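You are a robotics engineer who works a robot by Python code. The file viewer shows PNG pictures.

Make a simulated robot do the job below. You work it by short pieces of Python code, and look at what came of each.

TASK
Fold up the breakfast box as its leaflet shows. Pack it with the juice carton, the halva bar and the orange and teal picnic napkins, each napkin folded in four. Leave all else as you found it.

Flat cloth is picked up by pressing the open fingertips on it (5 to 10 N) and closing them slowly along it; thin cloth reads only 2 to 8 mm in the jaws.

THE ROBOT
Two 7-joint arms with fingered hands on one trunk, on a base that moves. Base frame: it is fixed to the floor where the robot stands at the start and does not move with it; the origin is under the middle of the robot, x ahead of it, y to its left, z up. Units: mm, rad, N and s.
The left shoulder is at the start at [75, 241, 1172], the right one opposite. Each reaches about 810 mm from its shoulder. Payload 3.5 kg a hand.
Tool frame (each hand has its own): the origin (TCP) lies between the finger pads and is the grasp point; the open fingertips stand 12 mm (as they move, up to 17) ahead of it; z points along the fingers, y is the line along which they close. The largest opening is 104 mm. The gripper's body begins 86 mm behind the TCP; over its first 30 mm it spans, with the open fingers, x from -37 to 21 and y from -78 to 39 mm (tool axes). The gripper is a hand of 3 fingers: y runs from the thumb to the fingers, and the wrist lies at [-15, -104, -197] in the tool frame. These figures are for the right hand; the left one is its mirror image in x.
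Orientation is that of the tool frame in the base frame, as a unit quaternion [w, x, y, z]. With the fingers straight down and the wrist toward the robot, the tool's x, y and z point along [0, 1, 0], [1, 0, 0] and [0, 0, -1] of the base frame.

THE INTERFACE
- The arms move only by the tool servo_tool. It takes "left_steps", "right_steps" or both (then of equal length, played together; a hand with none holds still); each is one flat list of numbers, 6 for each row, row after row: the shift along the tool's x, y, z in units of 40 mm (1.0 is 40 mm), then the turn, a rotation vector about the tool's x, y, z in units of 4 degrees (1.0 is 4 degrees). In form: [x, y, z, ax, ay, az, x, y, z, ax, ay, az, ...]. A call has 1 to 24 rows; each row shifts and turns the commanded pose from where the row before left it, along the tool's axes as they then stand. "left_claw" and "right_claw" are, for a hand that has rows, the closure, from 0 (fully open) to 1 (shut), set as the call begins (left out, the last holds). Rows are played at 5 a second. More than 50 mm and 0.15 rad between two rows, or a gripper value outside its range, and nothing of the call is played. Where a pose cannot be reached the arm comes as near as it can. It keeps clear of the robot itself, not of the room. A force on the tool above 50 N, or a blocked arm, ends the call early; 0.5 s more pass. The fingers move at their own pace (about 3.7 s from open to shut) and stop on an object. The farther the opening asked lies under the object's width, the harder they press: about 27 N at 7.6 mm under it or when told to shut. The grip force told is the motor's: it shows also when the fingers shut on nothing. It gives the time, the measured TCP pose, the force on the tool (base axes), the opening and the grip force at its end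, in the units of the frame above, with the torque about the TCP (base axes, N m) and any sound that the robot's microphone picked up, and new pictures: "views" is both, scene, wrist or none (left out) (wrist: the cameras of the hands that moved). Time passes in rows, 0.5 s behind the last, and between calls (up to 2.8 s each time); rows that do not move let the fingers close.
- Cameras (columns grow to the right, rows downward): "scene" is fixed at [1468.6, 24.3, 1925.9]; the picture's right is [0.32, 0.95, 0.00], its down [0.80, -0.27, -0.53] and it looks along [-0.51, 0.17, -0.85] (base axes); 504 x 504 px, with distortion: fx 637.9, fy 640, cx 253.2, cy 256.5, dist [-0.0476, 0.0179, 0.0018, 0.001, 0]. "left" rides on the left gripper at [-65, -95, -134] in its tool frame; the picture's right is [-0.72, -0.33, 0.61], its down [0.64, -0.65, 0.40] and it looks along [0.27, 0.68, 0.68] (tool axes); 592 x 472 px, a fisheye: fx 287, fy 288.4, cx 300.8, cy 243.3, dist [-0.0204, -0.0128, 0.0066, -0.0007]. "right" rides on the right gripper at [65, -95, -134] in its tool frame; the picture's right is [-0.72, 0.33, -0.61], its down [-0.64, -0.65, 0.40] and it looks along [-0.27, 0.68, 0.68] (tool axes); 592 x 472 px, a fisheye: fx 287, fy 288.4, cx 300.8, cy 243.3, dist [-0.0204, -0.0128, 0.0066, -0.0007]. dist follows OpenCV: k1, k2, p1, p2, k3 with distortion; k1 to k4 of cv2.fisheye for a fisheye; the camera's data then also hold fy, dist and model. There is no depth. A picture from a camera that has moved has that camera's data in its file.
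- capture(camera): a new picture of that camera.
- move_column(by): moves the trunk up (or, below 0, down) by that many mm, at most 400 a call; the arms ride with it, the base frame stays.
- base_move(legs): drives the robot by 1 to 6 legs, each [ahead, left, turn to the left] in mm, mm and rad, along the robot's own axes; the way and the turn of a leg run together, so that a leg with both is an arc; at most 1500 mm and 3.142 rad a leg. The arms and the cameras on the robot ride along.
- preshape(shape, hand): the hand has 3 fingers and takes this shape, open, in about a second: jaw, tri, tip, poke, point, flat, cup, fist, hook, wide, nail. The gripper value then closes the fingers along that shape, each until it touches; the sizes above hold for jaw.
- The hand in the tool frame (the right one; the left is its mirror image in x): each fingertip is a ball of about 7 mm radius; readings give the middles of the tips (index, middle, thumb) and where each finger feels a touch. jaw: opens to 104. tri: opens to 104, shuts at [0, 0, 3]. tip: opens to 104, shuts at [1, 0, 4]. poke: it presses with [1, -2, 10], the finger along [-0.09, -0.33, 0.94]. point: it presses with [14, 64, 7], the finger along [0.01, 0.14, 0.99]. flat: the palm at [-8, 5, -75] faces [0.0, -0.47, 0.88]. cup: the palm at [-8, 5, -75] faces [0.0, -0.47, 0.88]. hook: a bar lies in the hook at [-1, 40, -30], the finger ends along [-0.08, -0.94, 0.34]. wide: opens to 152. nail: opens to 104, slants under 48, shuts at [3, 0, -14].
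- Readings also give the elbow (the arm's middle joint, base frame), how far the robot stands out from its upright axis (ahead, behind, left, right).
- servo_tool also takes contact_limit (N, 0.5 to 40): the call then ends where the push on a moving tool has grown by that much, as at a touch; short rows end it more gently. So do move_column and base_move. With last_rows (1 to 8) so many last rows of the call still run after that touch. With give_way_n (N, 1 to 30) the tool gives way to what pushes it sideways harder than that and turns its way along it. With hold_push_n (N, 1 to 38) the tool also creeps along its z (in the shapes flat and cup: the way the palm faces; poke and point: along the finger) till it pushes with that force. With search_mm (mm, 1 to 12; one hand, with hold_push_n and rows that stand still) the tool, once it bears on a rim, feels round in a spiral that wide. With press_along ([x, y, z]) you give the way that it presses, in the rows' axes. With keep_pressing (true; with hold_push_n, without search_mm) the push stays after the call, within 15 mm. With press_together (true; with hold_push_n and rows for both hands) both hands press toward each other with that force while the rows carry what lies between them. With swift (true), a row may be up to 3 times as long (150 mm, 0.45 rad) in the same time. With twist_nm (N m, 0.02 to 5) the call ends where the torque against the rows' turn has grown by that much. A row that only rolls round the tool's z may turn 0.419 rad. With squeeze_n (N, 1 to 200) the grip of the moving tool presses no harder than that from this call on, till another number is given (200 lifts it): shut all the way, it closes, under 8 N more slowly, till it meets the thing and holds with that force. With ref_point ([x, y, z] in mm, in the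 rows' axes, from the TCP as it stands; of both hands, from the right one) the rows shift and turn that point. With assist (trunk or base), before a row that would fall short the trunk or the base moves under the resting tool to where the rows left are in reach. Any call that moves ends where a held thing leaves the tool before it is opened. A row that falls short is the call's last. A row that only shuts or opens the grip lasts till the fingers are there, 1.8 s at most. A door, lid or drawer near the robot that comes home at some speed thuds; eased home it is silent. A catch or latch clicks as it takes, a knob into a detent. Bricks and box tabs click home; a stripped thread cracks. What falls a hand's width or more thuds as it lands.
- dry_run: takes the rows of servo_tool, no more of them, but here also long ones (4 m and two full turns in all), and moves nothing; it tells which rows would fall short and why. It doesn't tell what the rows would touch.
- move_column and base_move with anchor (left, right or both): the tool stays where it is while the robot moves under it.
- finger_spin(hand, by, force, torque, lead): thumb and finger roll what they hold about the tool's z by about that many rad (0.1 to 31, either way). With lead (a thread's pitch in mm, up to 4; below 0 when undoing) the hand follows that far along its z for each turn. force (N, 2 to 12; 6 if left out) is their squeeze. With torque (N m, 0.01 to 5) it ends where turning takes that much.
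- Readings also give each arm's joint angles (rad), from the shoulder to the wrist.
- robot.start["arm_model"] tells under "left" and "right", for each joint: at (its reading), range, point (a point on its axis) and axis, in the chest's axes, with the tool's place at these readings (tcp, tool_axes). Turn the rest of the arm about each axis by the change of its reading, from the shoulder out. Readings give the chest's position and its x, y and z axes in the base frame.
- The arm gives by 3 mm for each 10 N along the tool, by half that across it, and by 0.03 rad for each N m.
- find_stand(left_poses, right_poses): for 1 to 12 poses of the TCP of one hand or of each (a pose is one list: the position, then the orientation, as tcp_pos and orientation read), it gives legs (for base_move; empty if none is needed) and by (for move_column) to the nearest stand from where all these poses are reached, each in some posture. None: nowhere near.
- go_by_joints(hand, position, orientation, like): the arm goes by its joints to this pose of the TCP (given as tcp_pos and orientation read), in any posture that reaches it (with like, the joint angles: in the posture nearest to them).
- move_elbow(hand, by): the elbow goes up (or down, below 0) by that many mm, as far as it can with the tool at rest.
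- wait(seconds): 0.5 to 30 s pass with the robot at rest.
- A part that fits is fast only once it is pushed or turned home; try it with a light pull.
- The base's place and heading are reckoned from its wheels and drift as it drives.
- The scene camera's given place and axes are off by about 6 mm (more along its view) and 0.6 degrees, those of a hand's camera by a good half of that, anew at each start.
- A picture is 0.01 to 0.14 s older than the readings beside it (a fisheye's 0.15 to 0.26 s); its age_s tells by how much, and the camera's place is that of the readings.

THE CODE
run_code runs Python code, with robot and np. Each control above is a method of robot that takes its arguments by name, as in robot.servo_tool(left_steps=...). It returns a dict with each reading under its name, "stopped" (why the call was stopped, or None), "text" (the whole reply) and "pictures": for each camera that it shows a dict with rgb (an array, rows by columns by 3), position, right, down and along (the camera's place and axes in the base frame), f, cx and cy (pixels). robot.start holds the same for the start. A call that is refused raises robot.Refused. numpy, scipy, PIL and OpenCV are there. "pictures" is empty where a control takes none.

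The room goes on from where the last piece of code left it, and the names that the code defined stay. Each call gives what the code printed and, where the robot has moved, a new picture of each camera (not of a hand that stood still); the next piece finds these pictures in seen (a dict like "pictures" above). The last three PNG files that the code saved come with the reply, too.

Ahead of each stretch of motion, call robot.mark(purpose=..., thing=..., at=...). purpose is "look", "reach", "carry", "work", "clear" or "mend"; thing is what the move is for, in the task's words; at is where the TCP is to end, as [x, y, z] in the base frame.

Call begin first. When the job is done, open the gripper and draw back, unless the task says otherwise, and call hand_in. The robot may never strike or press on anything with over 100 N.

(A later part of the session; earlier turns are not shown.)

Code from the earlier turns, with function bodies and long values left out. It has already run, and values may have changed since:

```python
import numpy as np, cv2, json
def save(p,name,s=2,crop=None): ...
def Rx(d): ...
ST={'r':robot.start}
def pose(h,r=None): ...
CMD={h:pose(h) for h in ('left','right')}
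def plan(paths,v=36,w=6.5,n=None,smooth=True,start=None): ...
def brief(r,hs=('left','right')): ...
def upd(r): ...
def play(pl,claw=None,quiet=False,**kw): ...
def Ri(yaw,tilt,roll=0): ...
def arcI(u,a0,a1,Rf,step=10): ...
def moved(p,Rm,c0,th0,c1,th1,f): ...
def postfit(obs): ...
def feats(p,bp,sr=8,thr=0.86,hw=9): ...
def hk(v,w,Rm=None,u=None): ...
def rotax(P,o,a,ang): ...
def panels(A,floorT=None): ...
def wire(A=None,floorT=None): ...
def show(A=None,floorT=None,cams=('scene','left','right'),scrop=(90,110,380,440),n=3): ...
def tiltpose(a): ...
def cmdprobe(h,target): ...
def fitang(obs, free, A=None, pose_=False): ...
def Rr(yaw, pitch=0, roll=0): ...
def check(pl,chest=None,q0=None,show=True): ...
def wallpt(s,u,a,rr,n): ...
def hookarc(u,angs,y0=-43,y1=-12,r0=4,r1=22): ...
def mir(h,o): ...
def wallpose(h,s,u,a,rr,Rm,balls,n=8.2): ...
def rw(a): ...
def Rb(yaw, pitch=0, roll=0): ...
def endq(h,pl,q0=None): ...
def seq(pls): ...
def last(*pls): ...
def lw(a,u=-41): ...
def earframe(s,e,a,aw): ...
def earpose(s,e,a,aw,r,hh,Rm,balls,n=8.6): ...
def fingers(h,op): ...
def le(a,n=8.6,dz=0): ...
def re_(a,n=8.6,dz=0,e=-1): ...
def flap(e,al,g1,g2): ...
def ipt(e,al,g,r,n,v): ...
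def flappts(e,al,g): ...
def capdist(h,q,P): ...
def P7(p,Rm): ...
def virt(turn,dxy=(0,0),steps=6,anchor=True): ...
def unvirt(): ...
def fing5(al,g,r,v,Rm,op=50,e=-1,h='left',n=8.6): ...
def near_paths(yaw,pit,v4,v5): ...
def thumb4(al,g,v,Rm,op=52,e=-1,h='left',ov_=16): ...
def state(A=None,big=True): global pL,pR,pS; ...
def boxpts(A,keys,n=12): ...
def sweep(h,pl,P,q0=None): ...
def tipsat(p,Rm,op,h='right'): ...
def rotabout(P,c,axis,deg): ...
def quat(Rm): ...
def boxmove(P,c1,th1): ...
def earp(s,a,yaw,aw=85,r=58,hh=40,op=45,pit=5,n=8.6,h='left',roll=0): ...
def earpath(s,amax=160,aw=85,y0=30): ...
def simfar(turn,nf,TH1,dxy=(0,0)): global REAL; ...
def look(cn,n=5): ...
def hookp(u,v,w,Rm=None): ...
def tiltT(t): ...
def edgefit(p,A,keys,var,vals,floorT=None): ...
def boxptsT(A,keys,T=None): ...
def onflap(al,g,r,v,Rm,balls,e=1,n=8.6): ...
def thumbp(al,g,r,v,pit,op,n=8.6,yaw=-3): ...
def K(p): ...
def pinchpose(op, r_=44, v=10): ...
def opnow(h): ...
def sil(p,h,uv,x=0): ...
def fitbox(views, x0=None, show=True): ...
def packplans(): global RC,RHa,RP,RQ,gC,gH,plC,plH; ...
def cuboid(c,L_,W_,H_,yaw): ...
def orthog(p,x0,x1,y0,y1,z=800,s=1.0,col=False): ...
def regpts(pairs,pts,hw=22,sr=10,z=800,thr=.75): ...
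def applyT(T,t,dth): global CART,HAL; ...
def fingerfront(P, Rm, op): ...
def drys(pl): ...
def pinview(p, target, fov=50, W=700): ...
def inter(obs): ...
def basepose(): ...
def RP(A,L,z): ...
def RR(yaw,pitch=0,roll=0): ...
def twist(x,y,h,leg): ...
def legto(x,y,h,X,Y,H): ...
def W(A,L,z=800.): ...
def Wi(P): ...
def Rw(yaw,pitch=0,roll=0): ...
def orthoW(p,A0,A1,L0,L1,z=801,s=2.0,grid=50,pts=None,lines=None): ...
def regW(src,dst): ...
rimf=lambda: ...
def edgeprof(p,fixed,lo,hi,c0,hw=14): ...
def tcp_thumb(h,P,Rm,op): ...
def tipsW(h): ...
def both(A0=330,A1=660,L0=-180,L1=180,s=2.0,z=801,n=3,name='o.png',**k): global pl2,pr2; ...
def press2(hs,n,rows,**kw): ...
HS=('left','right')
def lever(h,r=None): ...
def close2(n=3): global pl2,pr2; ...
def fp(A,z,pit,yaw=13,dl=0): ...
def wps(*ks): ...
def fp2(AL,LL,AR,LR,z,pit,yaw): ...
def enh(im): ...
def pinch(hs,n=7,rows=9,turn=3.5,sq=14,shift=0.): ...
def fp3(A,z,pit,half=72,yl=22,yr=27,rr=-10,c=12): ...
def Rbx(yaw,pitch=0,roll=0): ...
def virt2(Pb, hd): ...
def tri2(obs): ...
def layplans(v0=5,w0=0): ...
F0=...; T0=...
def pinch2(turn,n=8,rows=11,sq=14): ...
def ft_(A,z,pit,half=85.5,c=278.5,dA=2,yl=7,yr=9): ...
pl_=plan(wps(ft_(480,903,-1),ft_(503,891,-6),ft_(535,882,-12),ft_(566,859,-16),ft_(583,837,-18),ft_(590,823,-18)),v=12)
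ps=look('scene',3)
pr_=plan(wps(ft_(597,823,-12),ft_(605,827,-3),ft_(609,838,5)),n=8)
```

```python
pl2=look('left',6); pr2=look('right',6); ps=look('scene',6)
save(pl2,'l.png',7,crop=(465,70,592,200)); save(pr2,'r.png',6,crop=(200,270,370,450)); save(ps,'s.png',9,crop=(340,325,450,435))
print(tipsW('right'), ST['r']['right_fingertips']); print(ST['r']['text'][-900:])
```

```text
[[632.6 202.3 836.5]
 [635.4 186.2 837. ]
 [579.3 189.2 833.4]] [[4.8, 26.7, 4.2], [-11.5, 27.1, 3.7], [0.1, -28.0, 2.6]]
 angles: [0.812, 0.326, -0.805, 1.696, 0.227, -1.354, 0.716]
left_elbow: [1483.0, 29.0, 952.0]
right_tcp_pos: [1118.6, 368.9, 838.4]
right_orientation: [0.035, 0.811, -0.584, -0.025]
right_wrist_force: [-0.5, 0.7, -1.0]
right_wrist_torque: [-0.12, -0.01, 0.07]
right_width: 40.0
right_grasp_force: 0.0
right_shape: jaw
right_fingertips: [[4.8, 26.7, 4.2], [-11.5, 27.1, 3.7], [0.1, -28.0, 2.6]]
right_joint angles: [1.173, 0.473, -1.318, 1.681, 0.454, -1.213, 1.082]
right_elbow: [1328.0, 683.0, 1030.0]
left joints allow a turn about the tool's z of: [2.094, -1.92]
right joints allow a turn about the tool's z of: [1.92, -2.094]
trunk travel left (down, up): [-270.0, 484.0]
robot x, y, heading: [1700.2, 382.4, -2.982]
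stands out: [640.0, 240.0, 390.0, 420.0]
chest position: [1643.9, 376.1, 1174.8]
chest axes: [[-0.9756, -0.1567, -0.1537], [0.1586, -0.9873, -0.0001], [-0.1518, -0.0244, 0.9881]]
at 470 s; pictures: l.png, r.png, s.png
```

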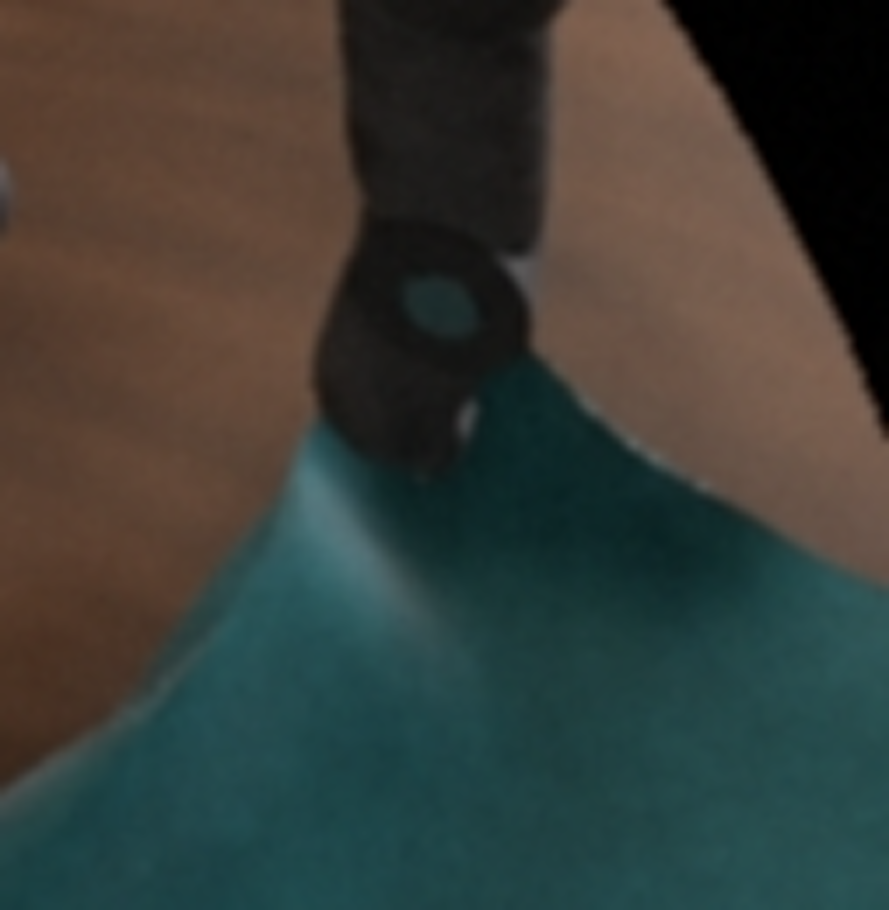

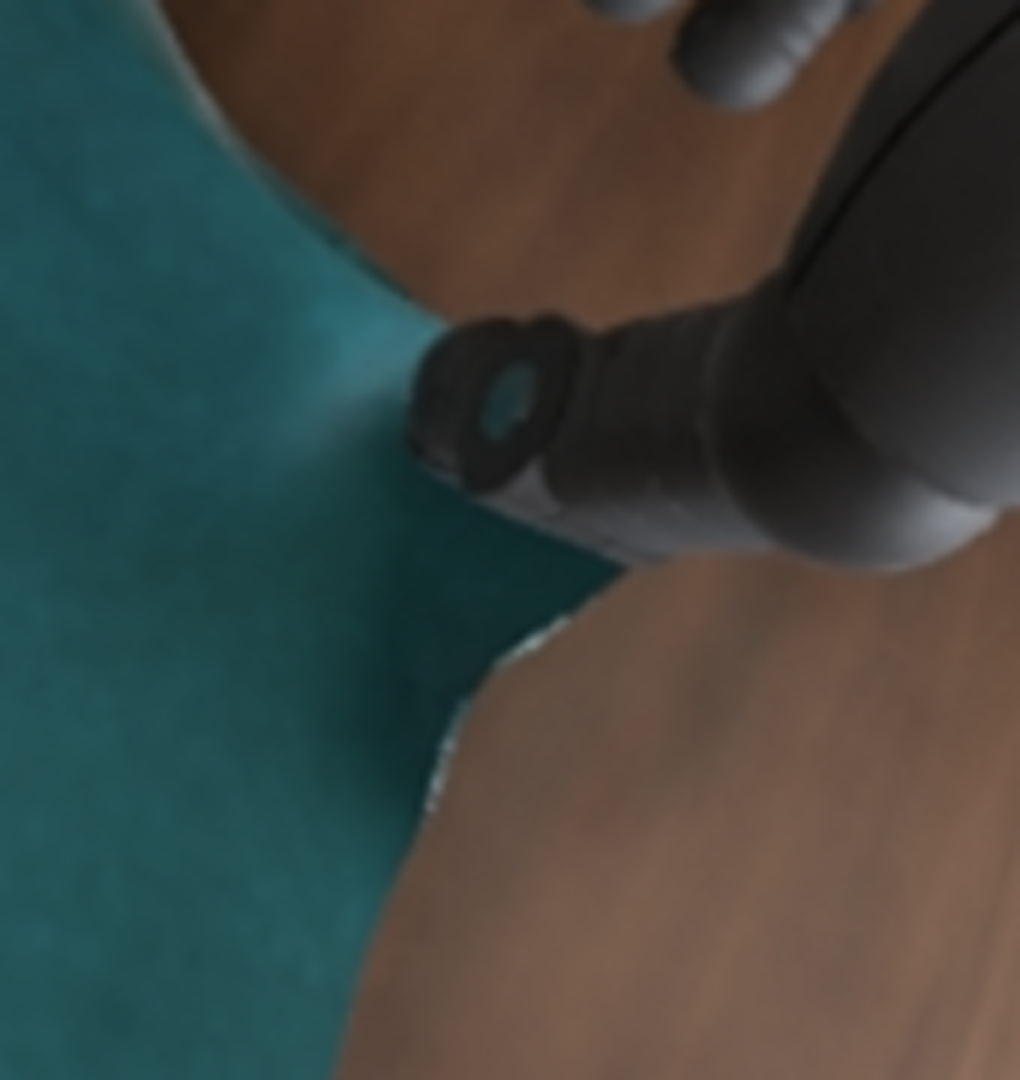

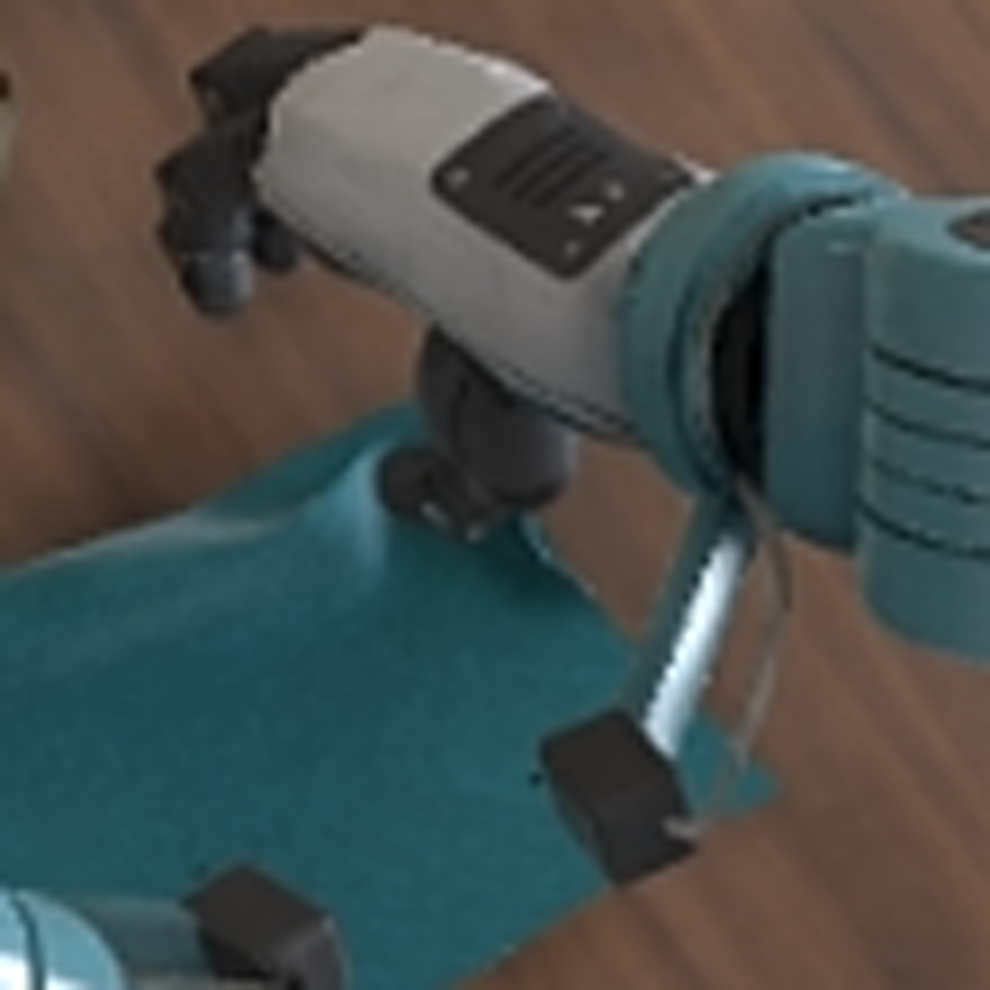

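```python
pa_=plan({'right':[(W(622,190,834),Rw(9,0)),(W(636,183,834),Rw(9,-8)),(W(646,172,848),Rw(10,-14))],
          'left':[(W(600,366,853),Rw(-16,3)),(W(585,362,868),Rw(-30,1))]},n=7)
seq([pa_]); print(seq.good); print(drys(pa_)['text'][:500])
```

```text
left n 7 err 0.0 {'stand': (356, 'fing', 0), 'shelf': (279, 'fing', 0), 'table': (99, 'up', 0)} el [1477.72   -3.72  976.18] q [0.89, 0.43, -0.79, 1.76, 0.62, -1.33, 0.35] margin 0.65
right n 7 err 0.0 {'stand': (166, 'wr', 6), 'shelf': (406, 'hand', 4), 'table': (142, 'wr', 0)} el [1301.61  629.91 1069.73] q [1.34, 0.3, -1.27, 1.17, 0.92, -1.27, 0.66] margin 0.71
 arms apart (31, 'cam', 'cam', 0)
True
every row is in reach
left fingertips at the last pose, as now bent (base frame): [[1145.0, 221.0, 864.0], [1139.0, 205.0, 864.0], [1195.0, 196.0, 864.0]]
right fingertips at the last pose, as now bent (base frame): [[1055.0, 369.0, 838.0], [1049.0, 385.0, 838.0], [1103.0, 393.0, 852.0]]
at 470 s; pictures: scene
```

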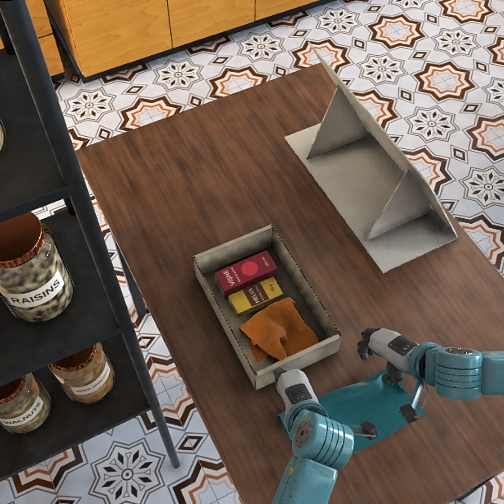

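```python
robot.mark(purpose='clear',thing='teal napkin',at=[float(x) for x in pa_['right'][-1][0]])
r=play(pa_)
both(440,690,120,430,s=2.2,n=3); ps=look('scene',4); save(ps,'s.png',5,crop=(260,320,460,490))
```

```text
t=472.3 stopped=None
 left p=[1168.4  205.9  867.7] err=[ 0.12 -0.42 -0.3 ]/0.2deg F=[-0.7, -0.3, -0.1] w=40.0 g=0.2 el=[1478.0, -5.0, 979.0]
 right p=[1076.8  382.9  848.4] err=[ 0.55 -0.48  0.4 ]/0.2deg F=[-0.3, 0.8, -0.2] w=40.0 g=0.0 el=[1303.0, 629.0, 1068.0]
  * left joints allow a turn about the tool's z of: [1.92, -1.745]
  * right joints allow a turn about the tool's z of: [1.047, -1.047]
at 472 s; pictures: scene, right, left, o.png, s.png
```

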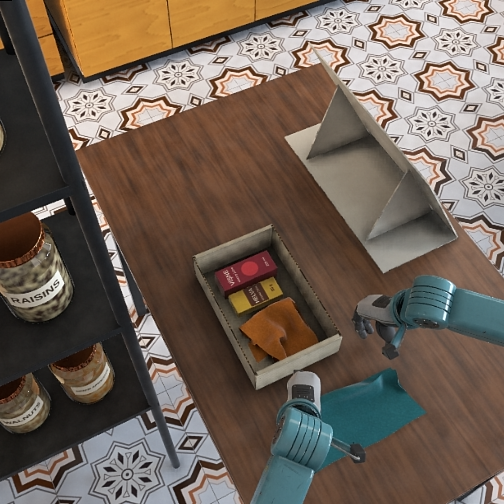

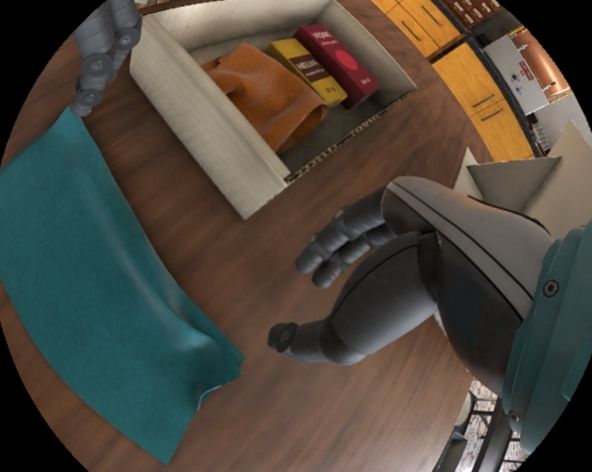

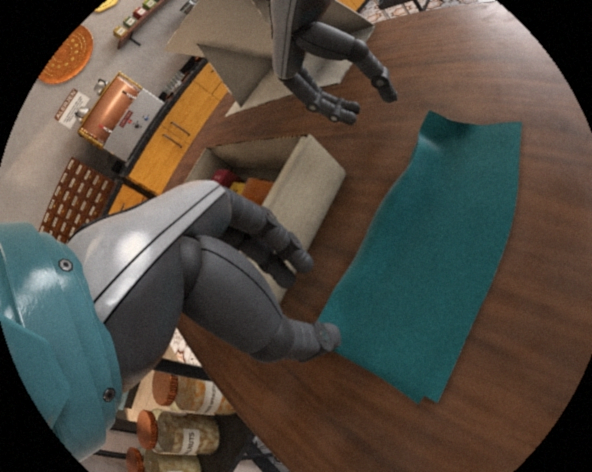

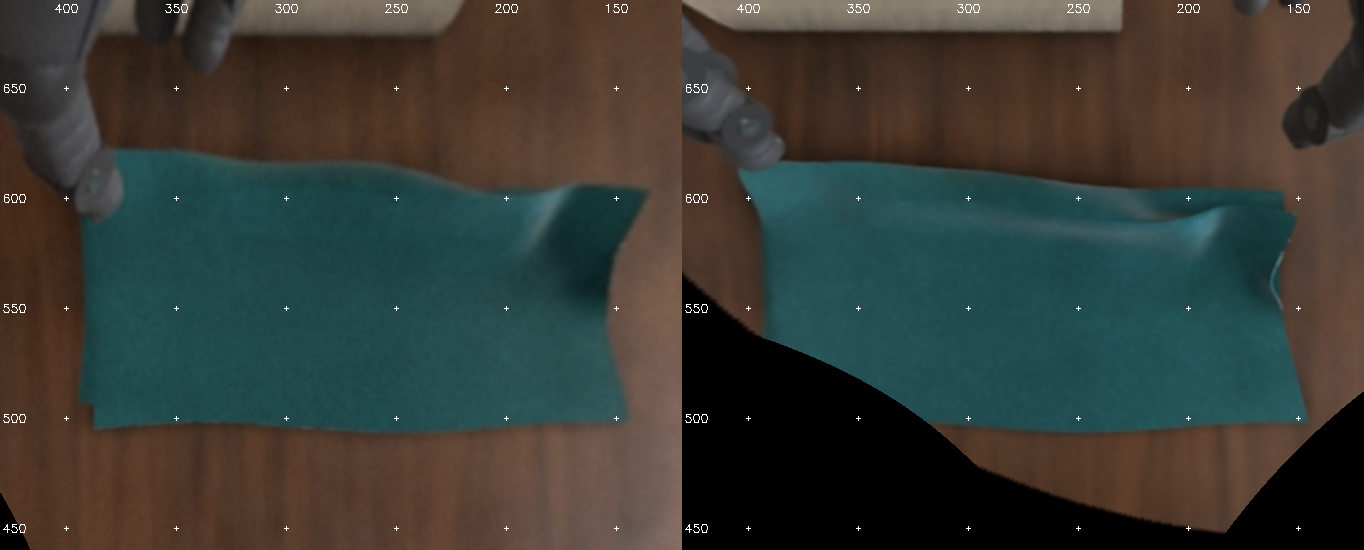

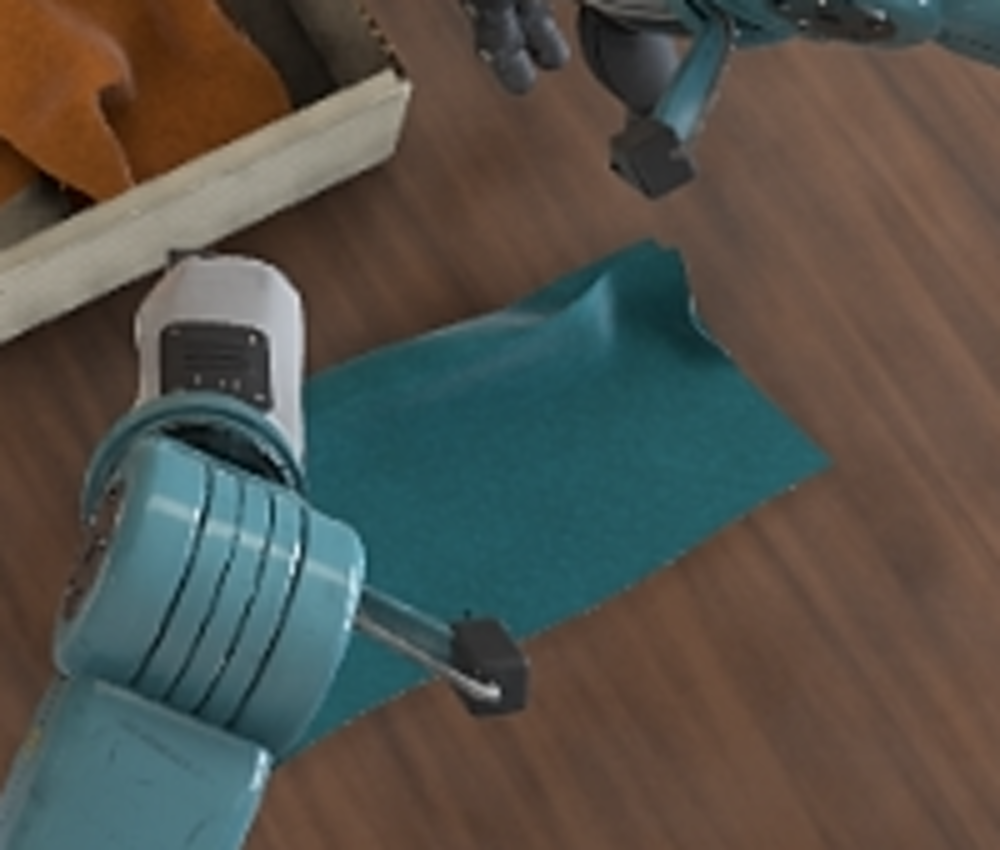

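```python
pl2=look('left',6); pr2=look('right',6); ps=look('scene',6)
save(pl2,'l.png',7,crop=(390,80,540,200)); save(pr2,'r.png',7,crop=(120,290,270,472)); save(ps,'s.png',11,crop=(350,350,440,430))
print(tri2([(pl2,(430,111)),(pr2,(240,377)),(ps,(395.6,369.6))]))
```

```text
(array([1132.02,  403.72,  822.7 ]), [1.2, 2.4, 3.1])
at 472 s; pictures: l.png, r.png, s.png
```

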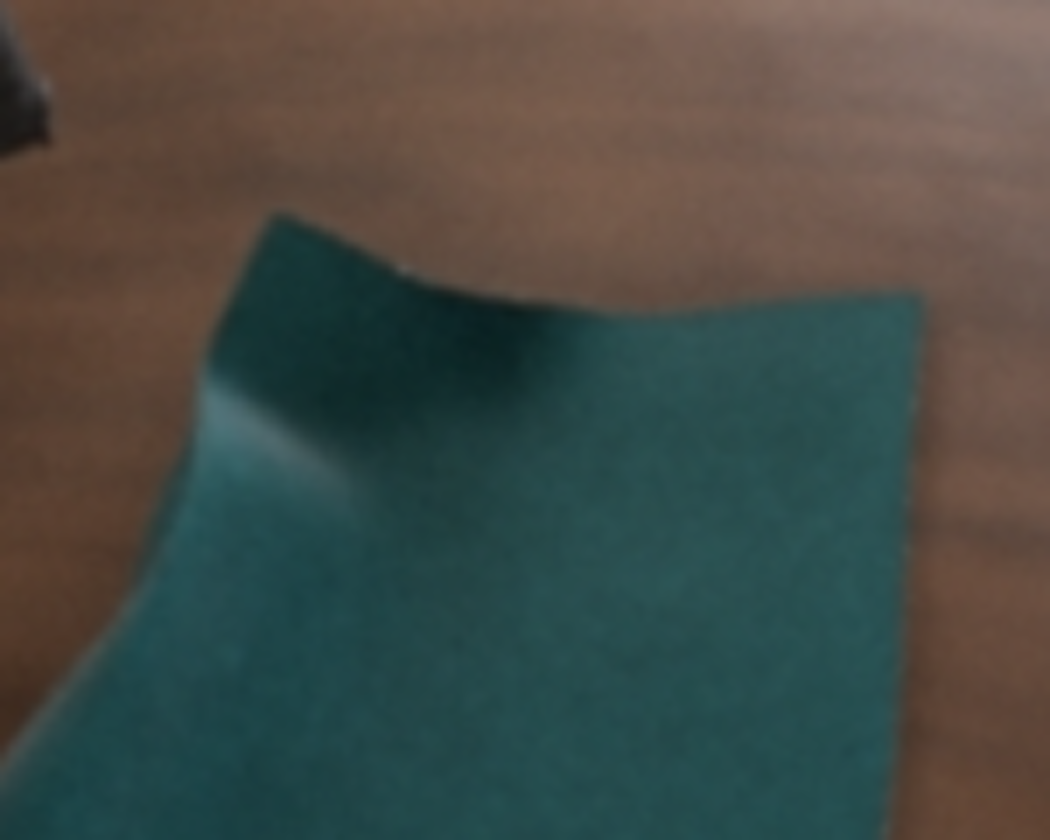

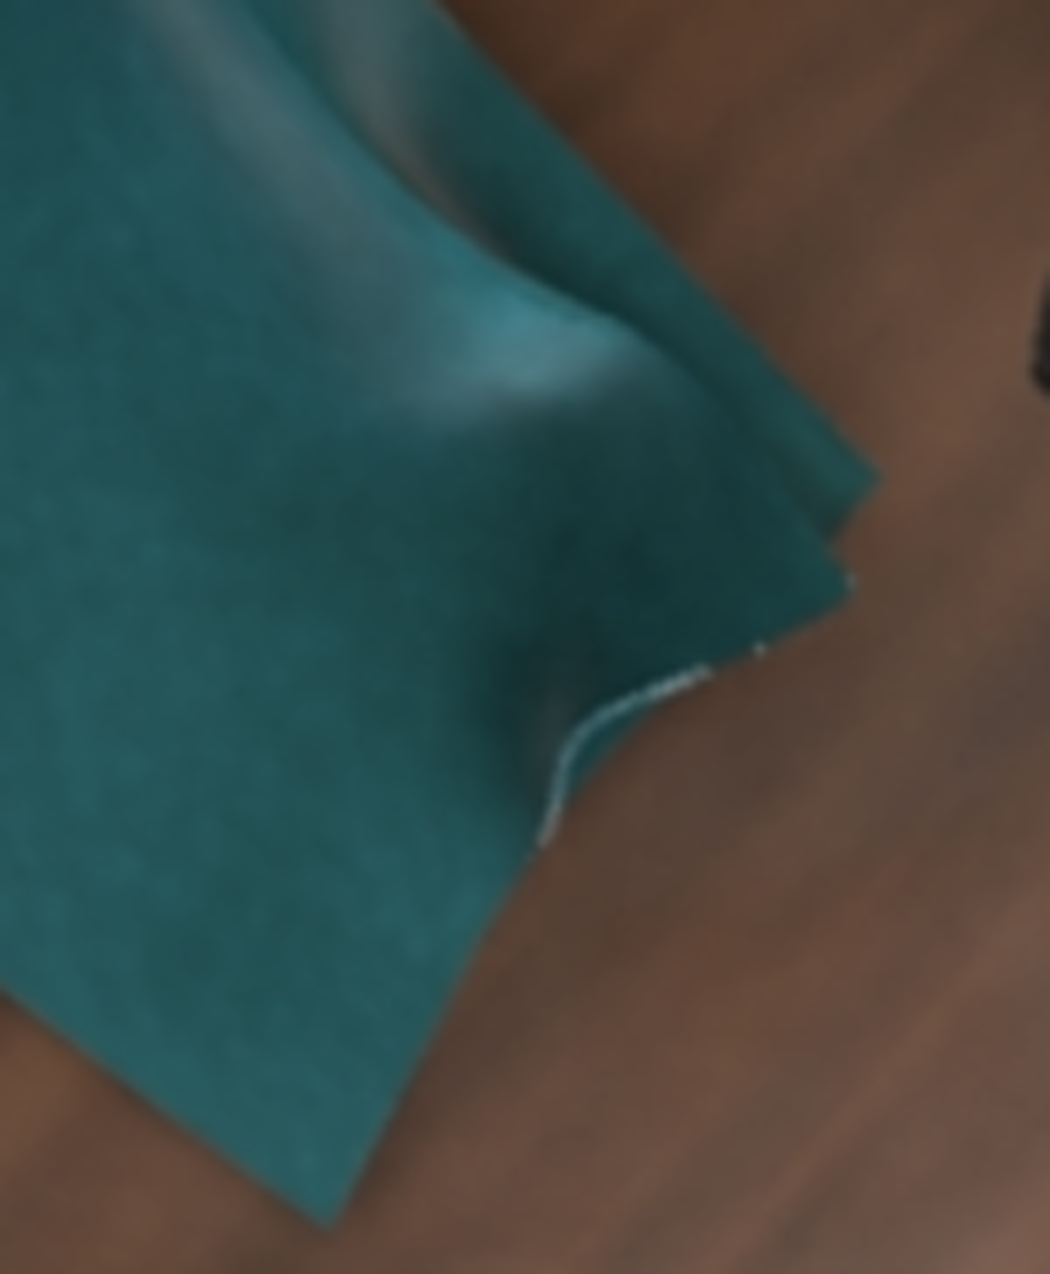

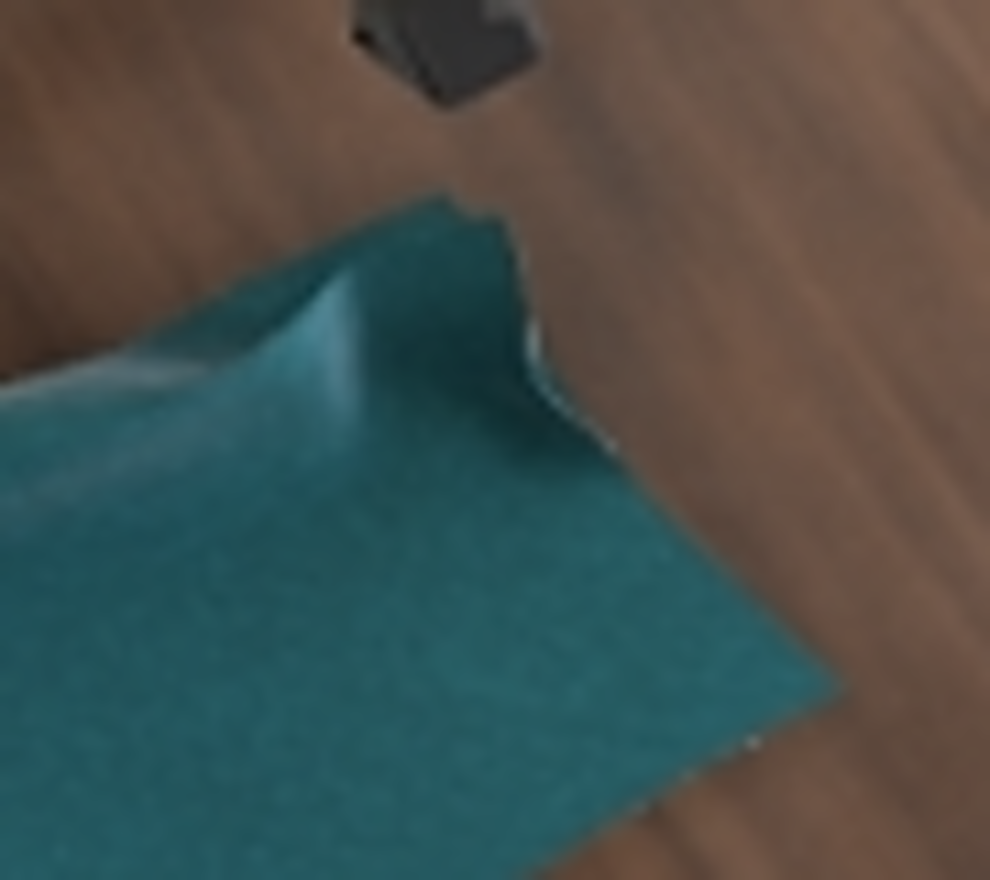

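```python
pa_=plan({'right':[(W(580,125,893),Rw(24,-4)),(W(471,102,910),Rw(40,0))],
          'left':[(W(562,315,866),Rw(-64,0)),(W(553,279,846),Rw(-86,-0.3)),(W(552,273,823),Rw(-88,-0.3))]},v=24)
seq([pa_]); print(seq.good,len(pa_['left'])); print(drys(pa_)['text'][:500])
for P_,Rm in pa_['left']:
    pts=[P_+Rm@np.array(x) for x in ([0,68,-38],[24,60,-38],[-24,60,-38],[37,39,-100],[-21,39,-100])]
    print(Wi(P_).round(), max(Wi(x)[0] for x in pts).round())
```

```text
left n 12 err 0.0 {'stand': (321, 'hand', 9), 'shelf': (295, 'fore', 9), 'table': (124, 'up', 0)} el [1430.23   50.31  998.63] q [1.05, 0.23, -0.95, 1.29, 1.26, -1.25, -0.78] margin 0.64
right n 12 err 0.0 {'stand': (166, 'wr', 0), 'shelf': (414, 'hand', 0), 'table': (170, 'wr', 0)} el [1396.1   830.72 1089.13] q [1.16, 1.05, -1.17, 2.25, 1.01, -1.08, 0.48] margin 0.27
 arms apart (85, 'hand', 'fing', 9)
True 12
every row is in reach
left fingertips at the last pose, as now bent (base frame): [[1186.0, 327.0, 819.0], [1170.0, 324.0, 819.0], [1192.0, 271.0, 820.0]]
right fingertips at the last pose, as now bent (base frame): [[1224.0, 457.0, 906.0], [1211.0, 468.0, 906.0], [1255.0, 503.0, 907.0]]
[583. 359. 868.] 646.0
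[579. 353. 868.] 641.0
[575. 345. 868.] 634.0
[570. 337. 867.] 627.0
[567. 328. 867.] 620.0
[563. 319. 866.] 614.0
[560. 310. 865.] 609.0
[558. 300. 862.] 604.0
[556. 291. 857.] 599.0
[553. 279. 847.] 593.0
[552. 275. 831.] 591.0
[552. 273. 823.] 590.0
at 472 s; pictures: scene
```

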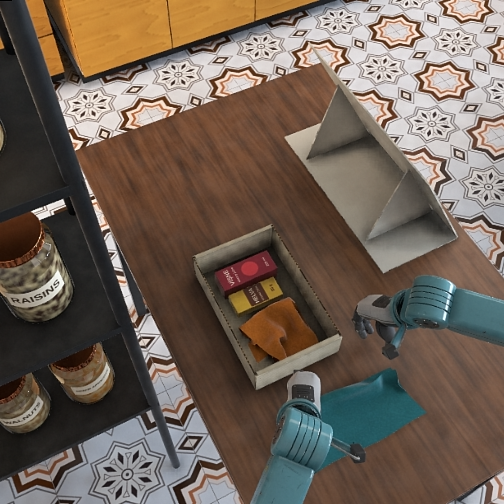

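```python
pa_=plan({'right':[(W(580,125,893),Rw(24,-4)),(W(471,102,910),Rw(40,0))],
          'left':[(W(562,315,866),Rw(-64,0)),(W(553,279,846),Rw(-86,-0.3)),(W(552,273,819),Rw(-88,-0.3))]},v=24)
robot.mark(purpose='reach',thing='teal napkin',at=[float(x) for x in pa_['left'][-1][0]])
r=play(pa_,claw={'left':1-70/104})
print(tipsW('left'))
both(440,690,120,430,s=2.2,n=3); ps=look('scene',4); save(ps,'s.png',5,crop=(260,320,460,490))
```

```text
t=475.1 stopped=None
 left p=[1186.5  299.5  818.9] err=[ 0.63 -0.09 -0.1 ]/0.2deg F=[-0.5, 0.0, 0.6] w=69.8 g=0.0 el=[1432.0, 51.0, 995.0]
 right p=[1237.8  481.1  909.9] err=[ 0.79 -0.67 -0.1 ]/0.4deg F=[-0.8, 0.7, -0.7] w=40.0 g=0.1 el=[1395.0, 831.0, 1092.0]
  * left joints allow a turn about the tool's z of: [0.873, -2.618]
  * right joints allow a turn about the tool's z of: [2.269, -3.491]
[[546.9 230.9 814.7]
 [563.7 231.5 814.4]
 [549.4 316.8 815.5]]
at 475 s; pictures: scene, right, left, o.png, s.png
```

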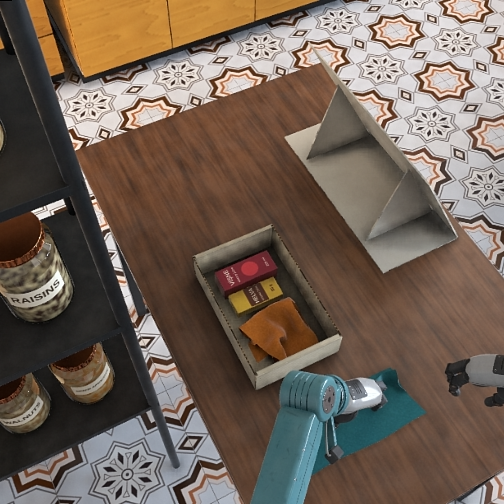

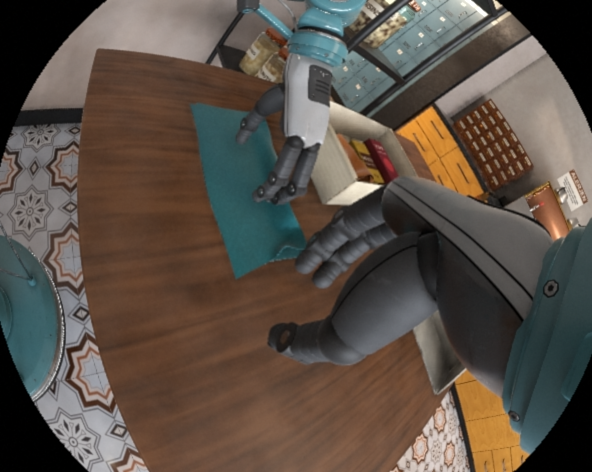

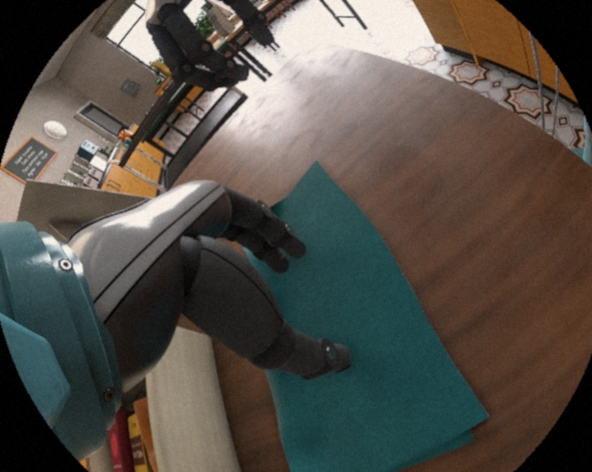

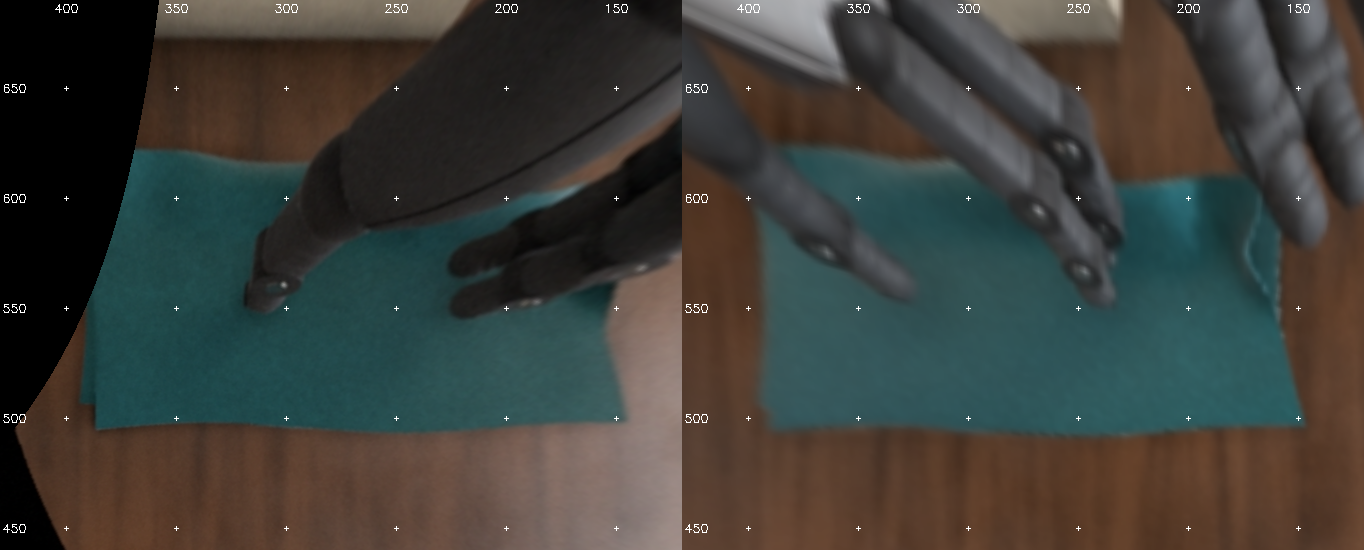

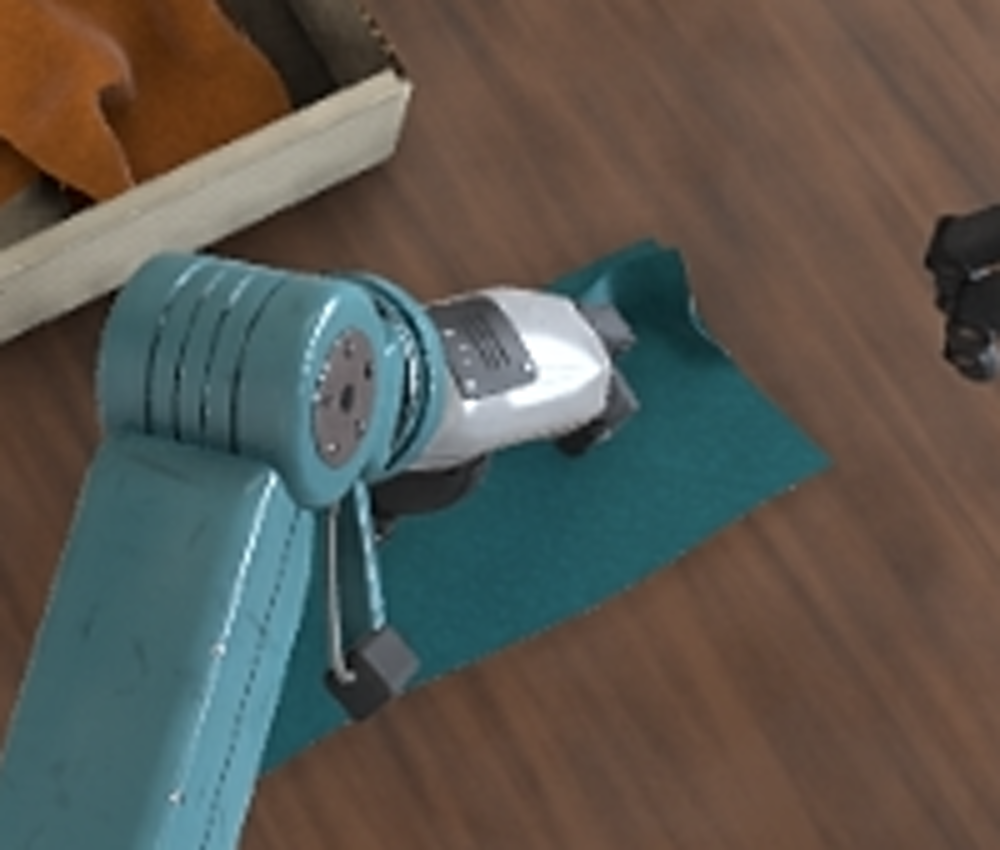

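```python
F0['left']=np.array(ST['r']['left_wrist_force']); T0['left']=np.array(ST['r']['left_wrist_torque'])
robot.mark(purpose='work',thing='teal napkin',at=[float(x) for x in W(552,273,813)])
r=press2(['left'],8,5,keep_pressing=True)
print(lever('left'), tipsW('left').tolist(), r['left_fingertips'])
print([l for l in r['text'].split('\n') if 'touch' in l or 'feel' in l])
```

```text
t=476.6 stopped=None
 left p=[1185.5  300.2  811.8] err=[-0.37  0.61 -7.2 ]/0.5deg F=[0.9, -1.9, 8.2] w=69.8 g=0.1 el=[1433.0, 54.0, 993.0]
 right p=[1237.9  481.   909.9] err=[ 0.89 -0.77 -0.1 ]/0.4deg F=[-0.7, 0.5, -0.7] w=40.0 g=0.0 el=[1395.0, 831.0, 1092.0]
  * left_mean force: [0.24, -0.56, 4.47]
  * left_still pressing with: 8
  * right_mean force: [-0.77, 0.46, -0.72]
  * left joints allow a turn about the tool's z of: [0.698, -2.618]
F 7.6  y 56  x 5 [[547.9, 230.0, 807.8], [564.9, 231.5, 808.7], [550.2, 315.9, 808.2]] [[-5.9, 42.1, 4.1], [11.2, 41.3, 3.2], [-0.5, -43.6, 3.5]]
[]
at 477 s; pictures: scene, left
```

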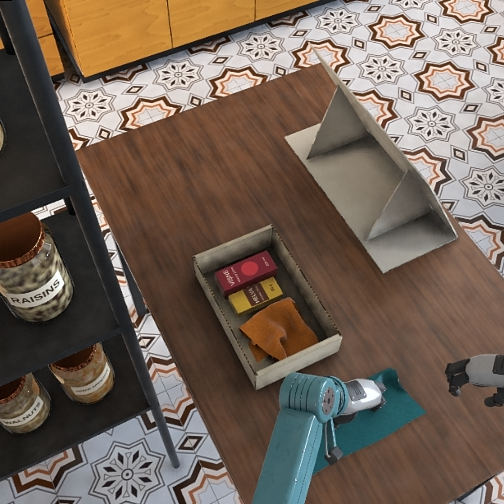

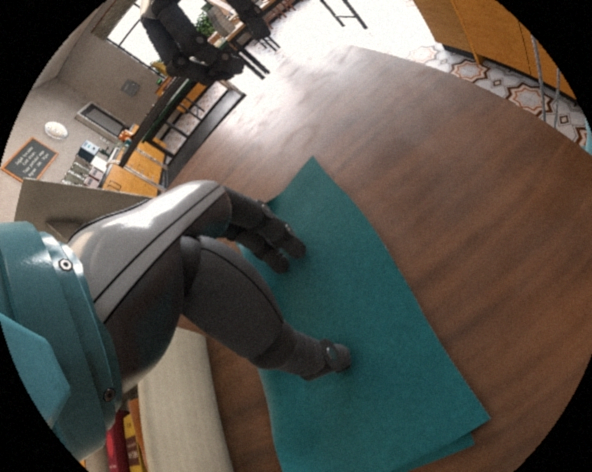

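```python
st=np.zeros((4,6)); st[:2,3]=-1.1/4/2
r=upd(robot.servo_tool(left_steps=[float(x) for x in st.ravel()],hold_push_n=8,keep_pressing=True)); brief(r)
CMD['left']=(CMD['left'][0],CMD['left'][1]@Rx(-1.1))
print(lever('left'), tipsW('left').tolist(), r['left_fingertips'])
```

```text
t=477.7 stopped=None
 left p=[1185.5  299.6  812.1] err=[-0.37  0.01 -6.9 ]/1.2deg F=[1.0, -0.9, 9.1] w=69.4 g=0.1 el=[1435.0, 52.0, 991.0]
 right p=[1238.   481.1  910.2] err=[ 0.99 -0.67  0.2 ]/0.4deg F=[-0.6, 0.3, -0.7] w=40.0 g=0.0 el=[1395.0, 831.0, 1092.0]
  * left_mean force: [0.37, -0.82, 8.68]
  * left_still pressing with: 8
  * right_mean force: [-0.76, 0.44, -0.71]
  * left joints allow a turn about the tool's z of: [0.698, -2.618]
F 8.5  y 6  x 5 [[547.9, 230.6, 808.6], [564.8, 231.1, 808.7], [550.4, 316.4, 808.0]] [[-5.9, 42.1, 4.1], [11.0, 42.2, 4.1], [-0.5, -43.6, 3.5]]
at 478 s; pictures: scene
```

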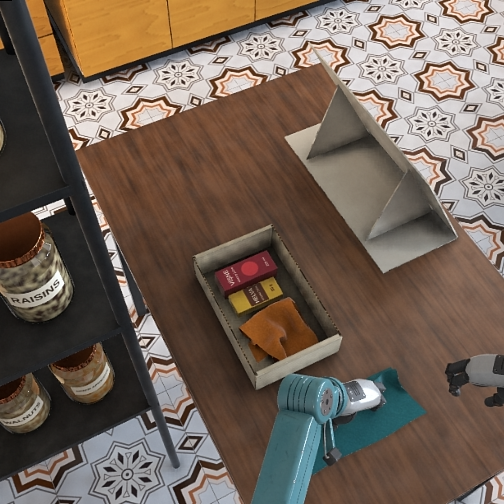

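```python
r=pinch(['left'],8,14,0.6)
ft=np.array(r['left_fingertips']); print('gaps',np.linalg.norm(ft[:2]-ft[2],axis=1).round(1))
both(440,690,120,430,s=2.2,n=3); save(pr2,'r.png',4,crop=(170,70,380,300)); save(pl2,'l.png',2.5,crop=(150,110,560,472))
```

```text
t=484.1 stopped=None
 left p=[1185.2  299.8  812.5] err=[-0.67  0.21 -6.5 ]/0.5deg F=[-1.5, -0.4, 7.8] w=0.0 g=14.2 el=[1434.0, 53.0, 992.0]
 right p=[1237.3  481.5  910.4] err=[ 0.29 -0.27  0.4 ]/0.4deg F=[-0.6, 0.3, -0.9] w=40.0 g=0.0 el=[1395.0, 831.0, 1092.0]
  * left joints allow a turn about the tool's z of: [0.698, -2.618]
left F 7.2  y -10  x -5 [[544.7, 273.4, 809.5], [563.8, 272.8, 808.8], [553.7, 287.3, 808.9]] [[-7.9, -1.0, 3.0], [11.2, 0.2, 3.7], [1.5, -14.6, 3.5]]
gaps [16.5 17.7]
at 484 s; pictures: scene, left, o.png, r.png, l.png
```

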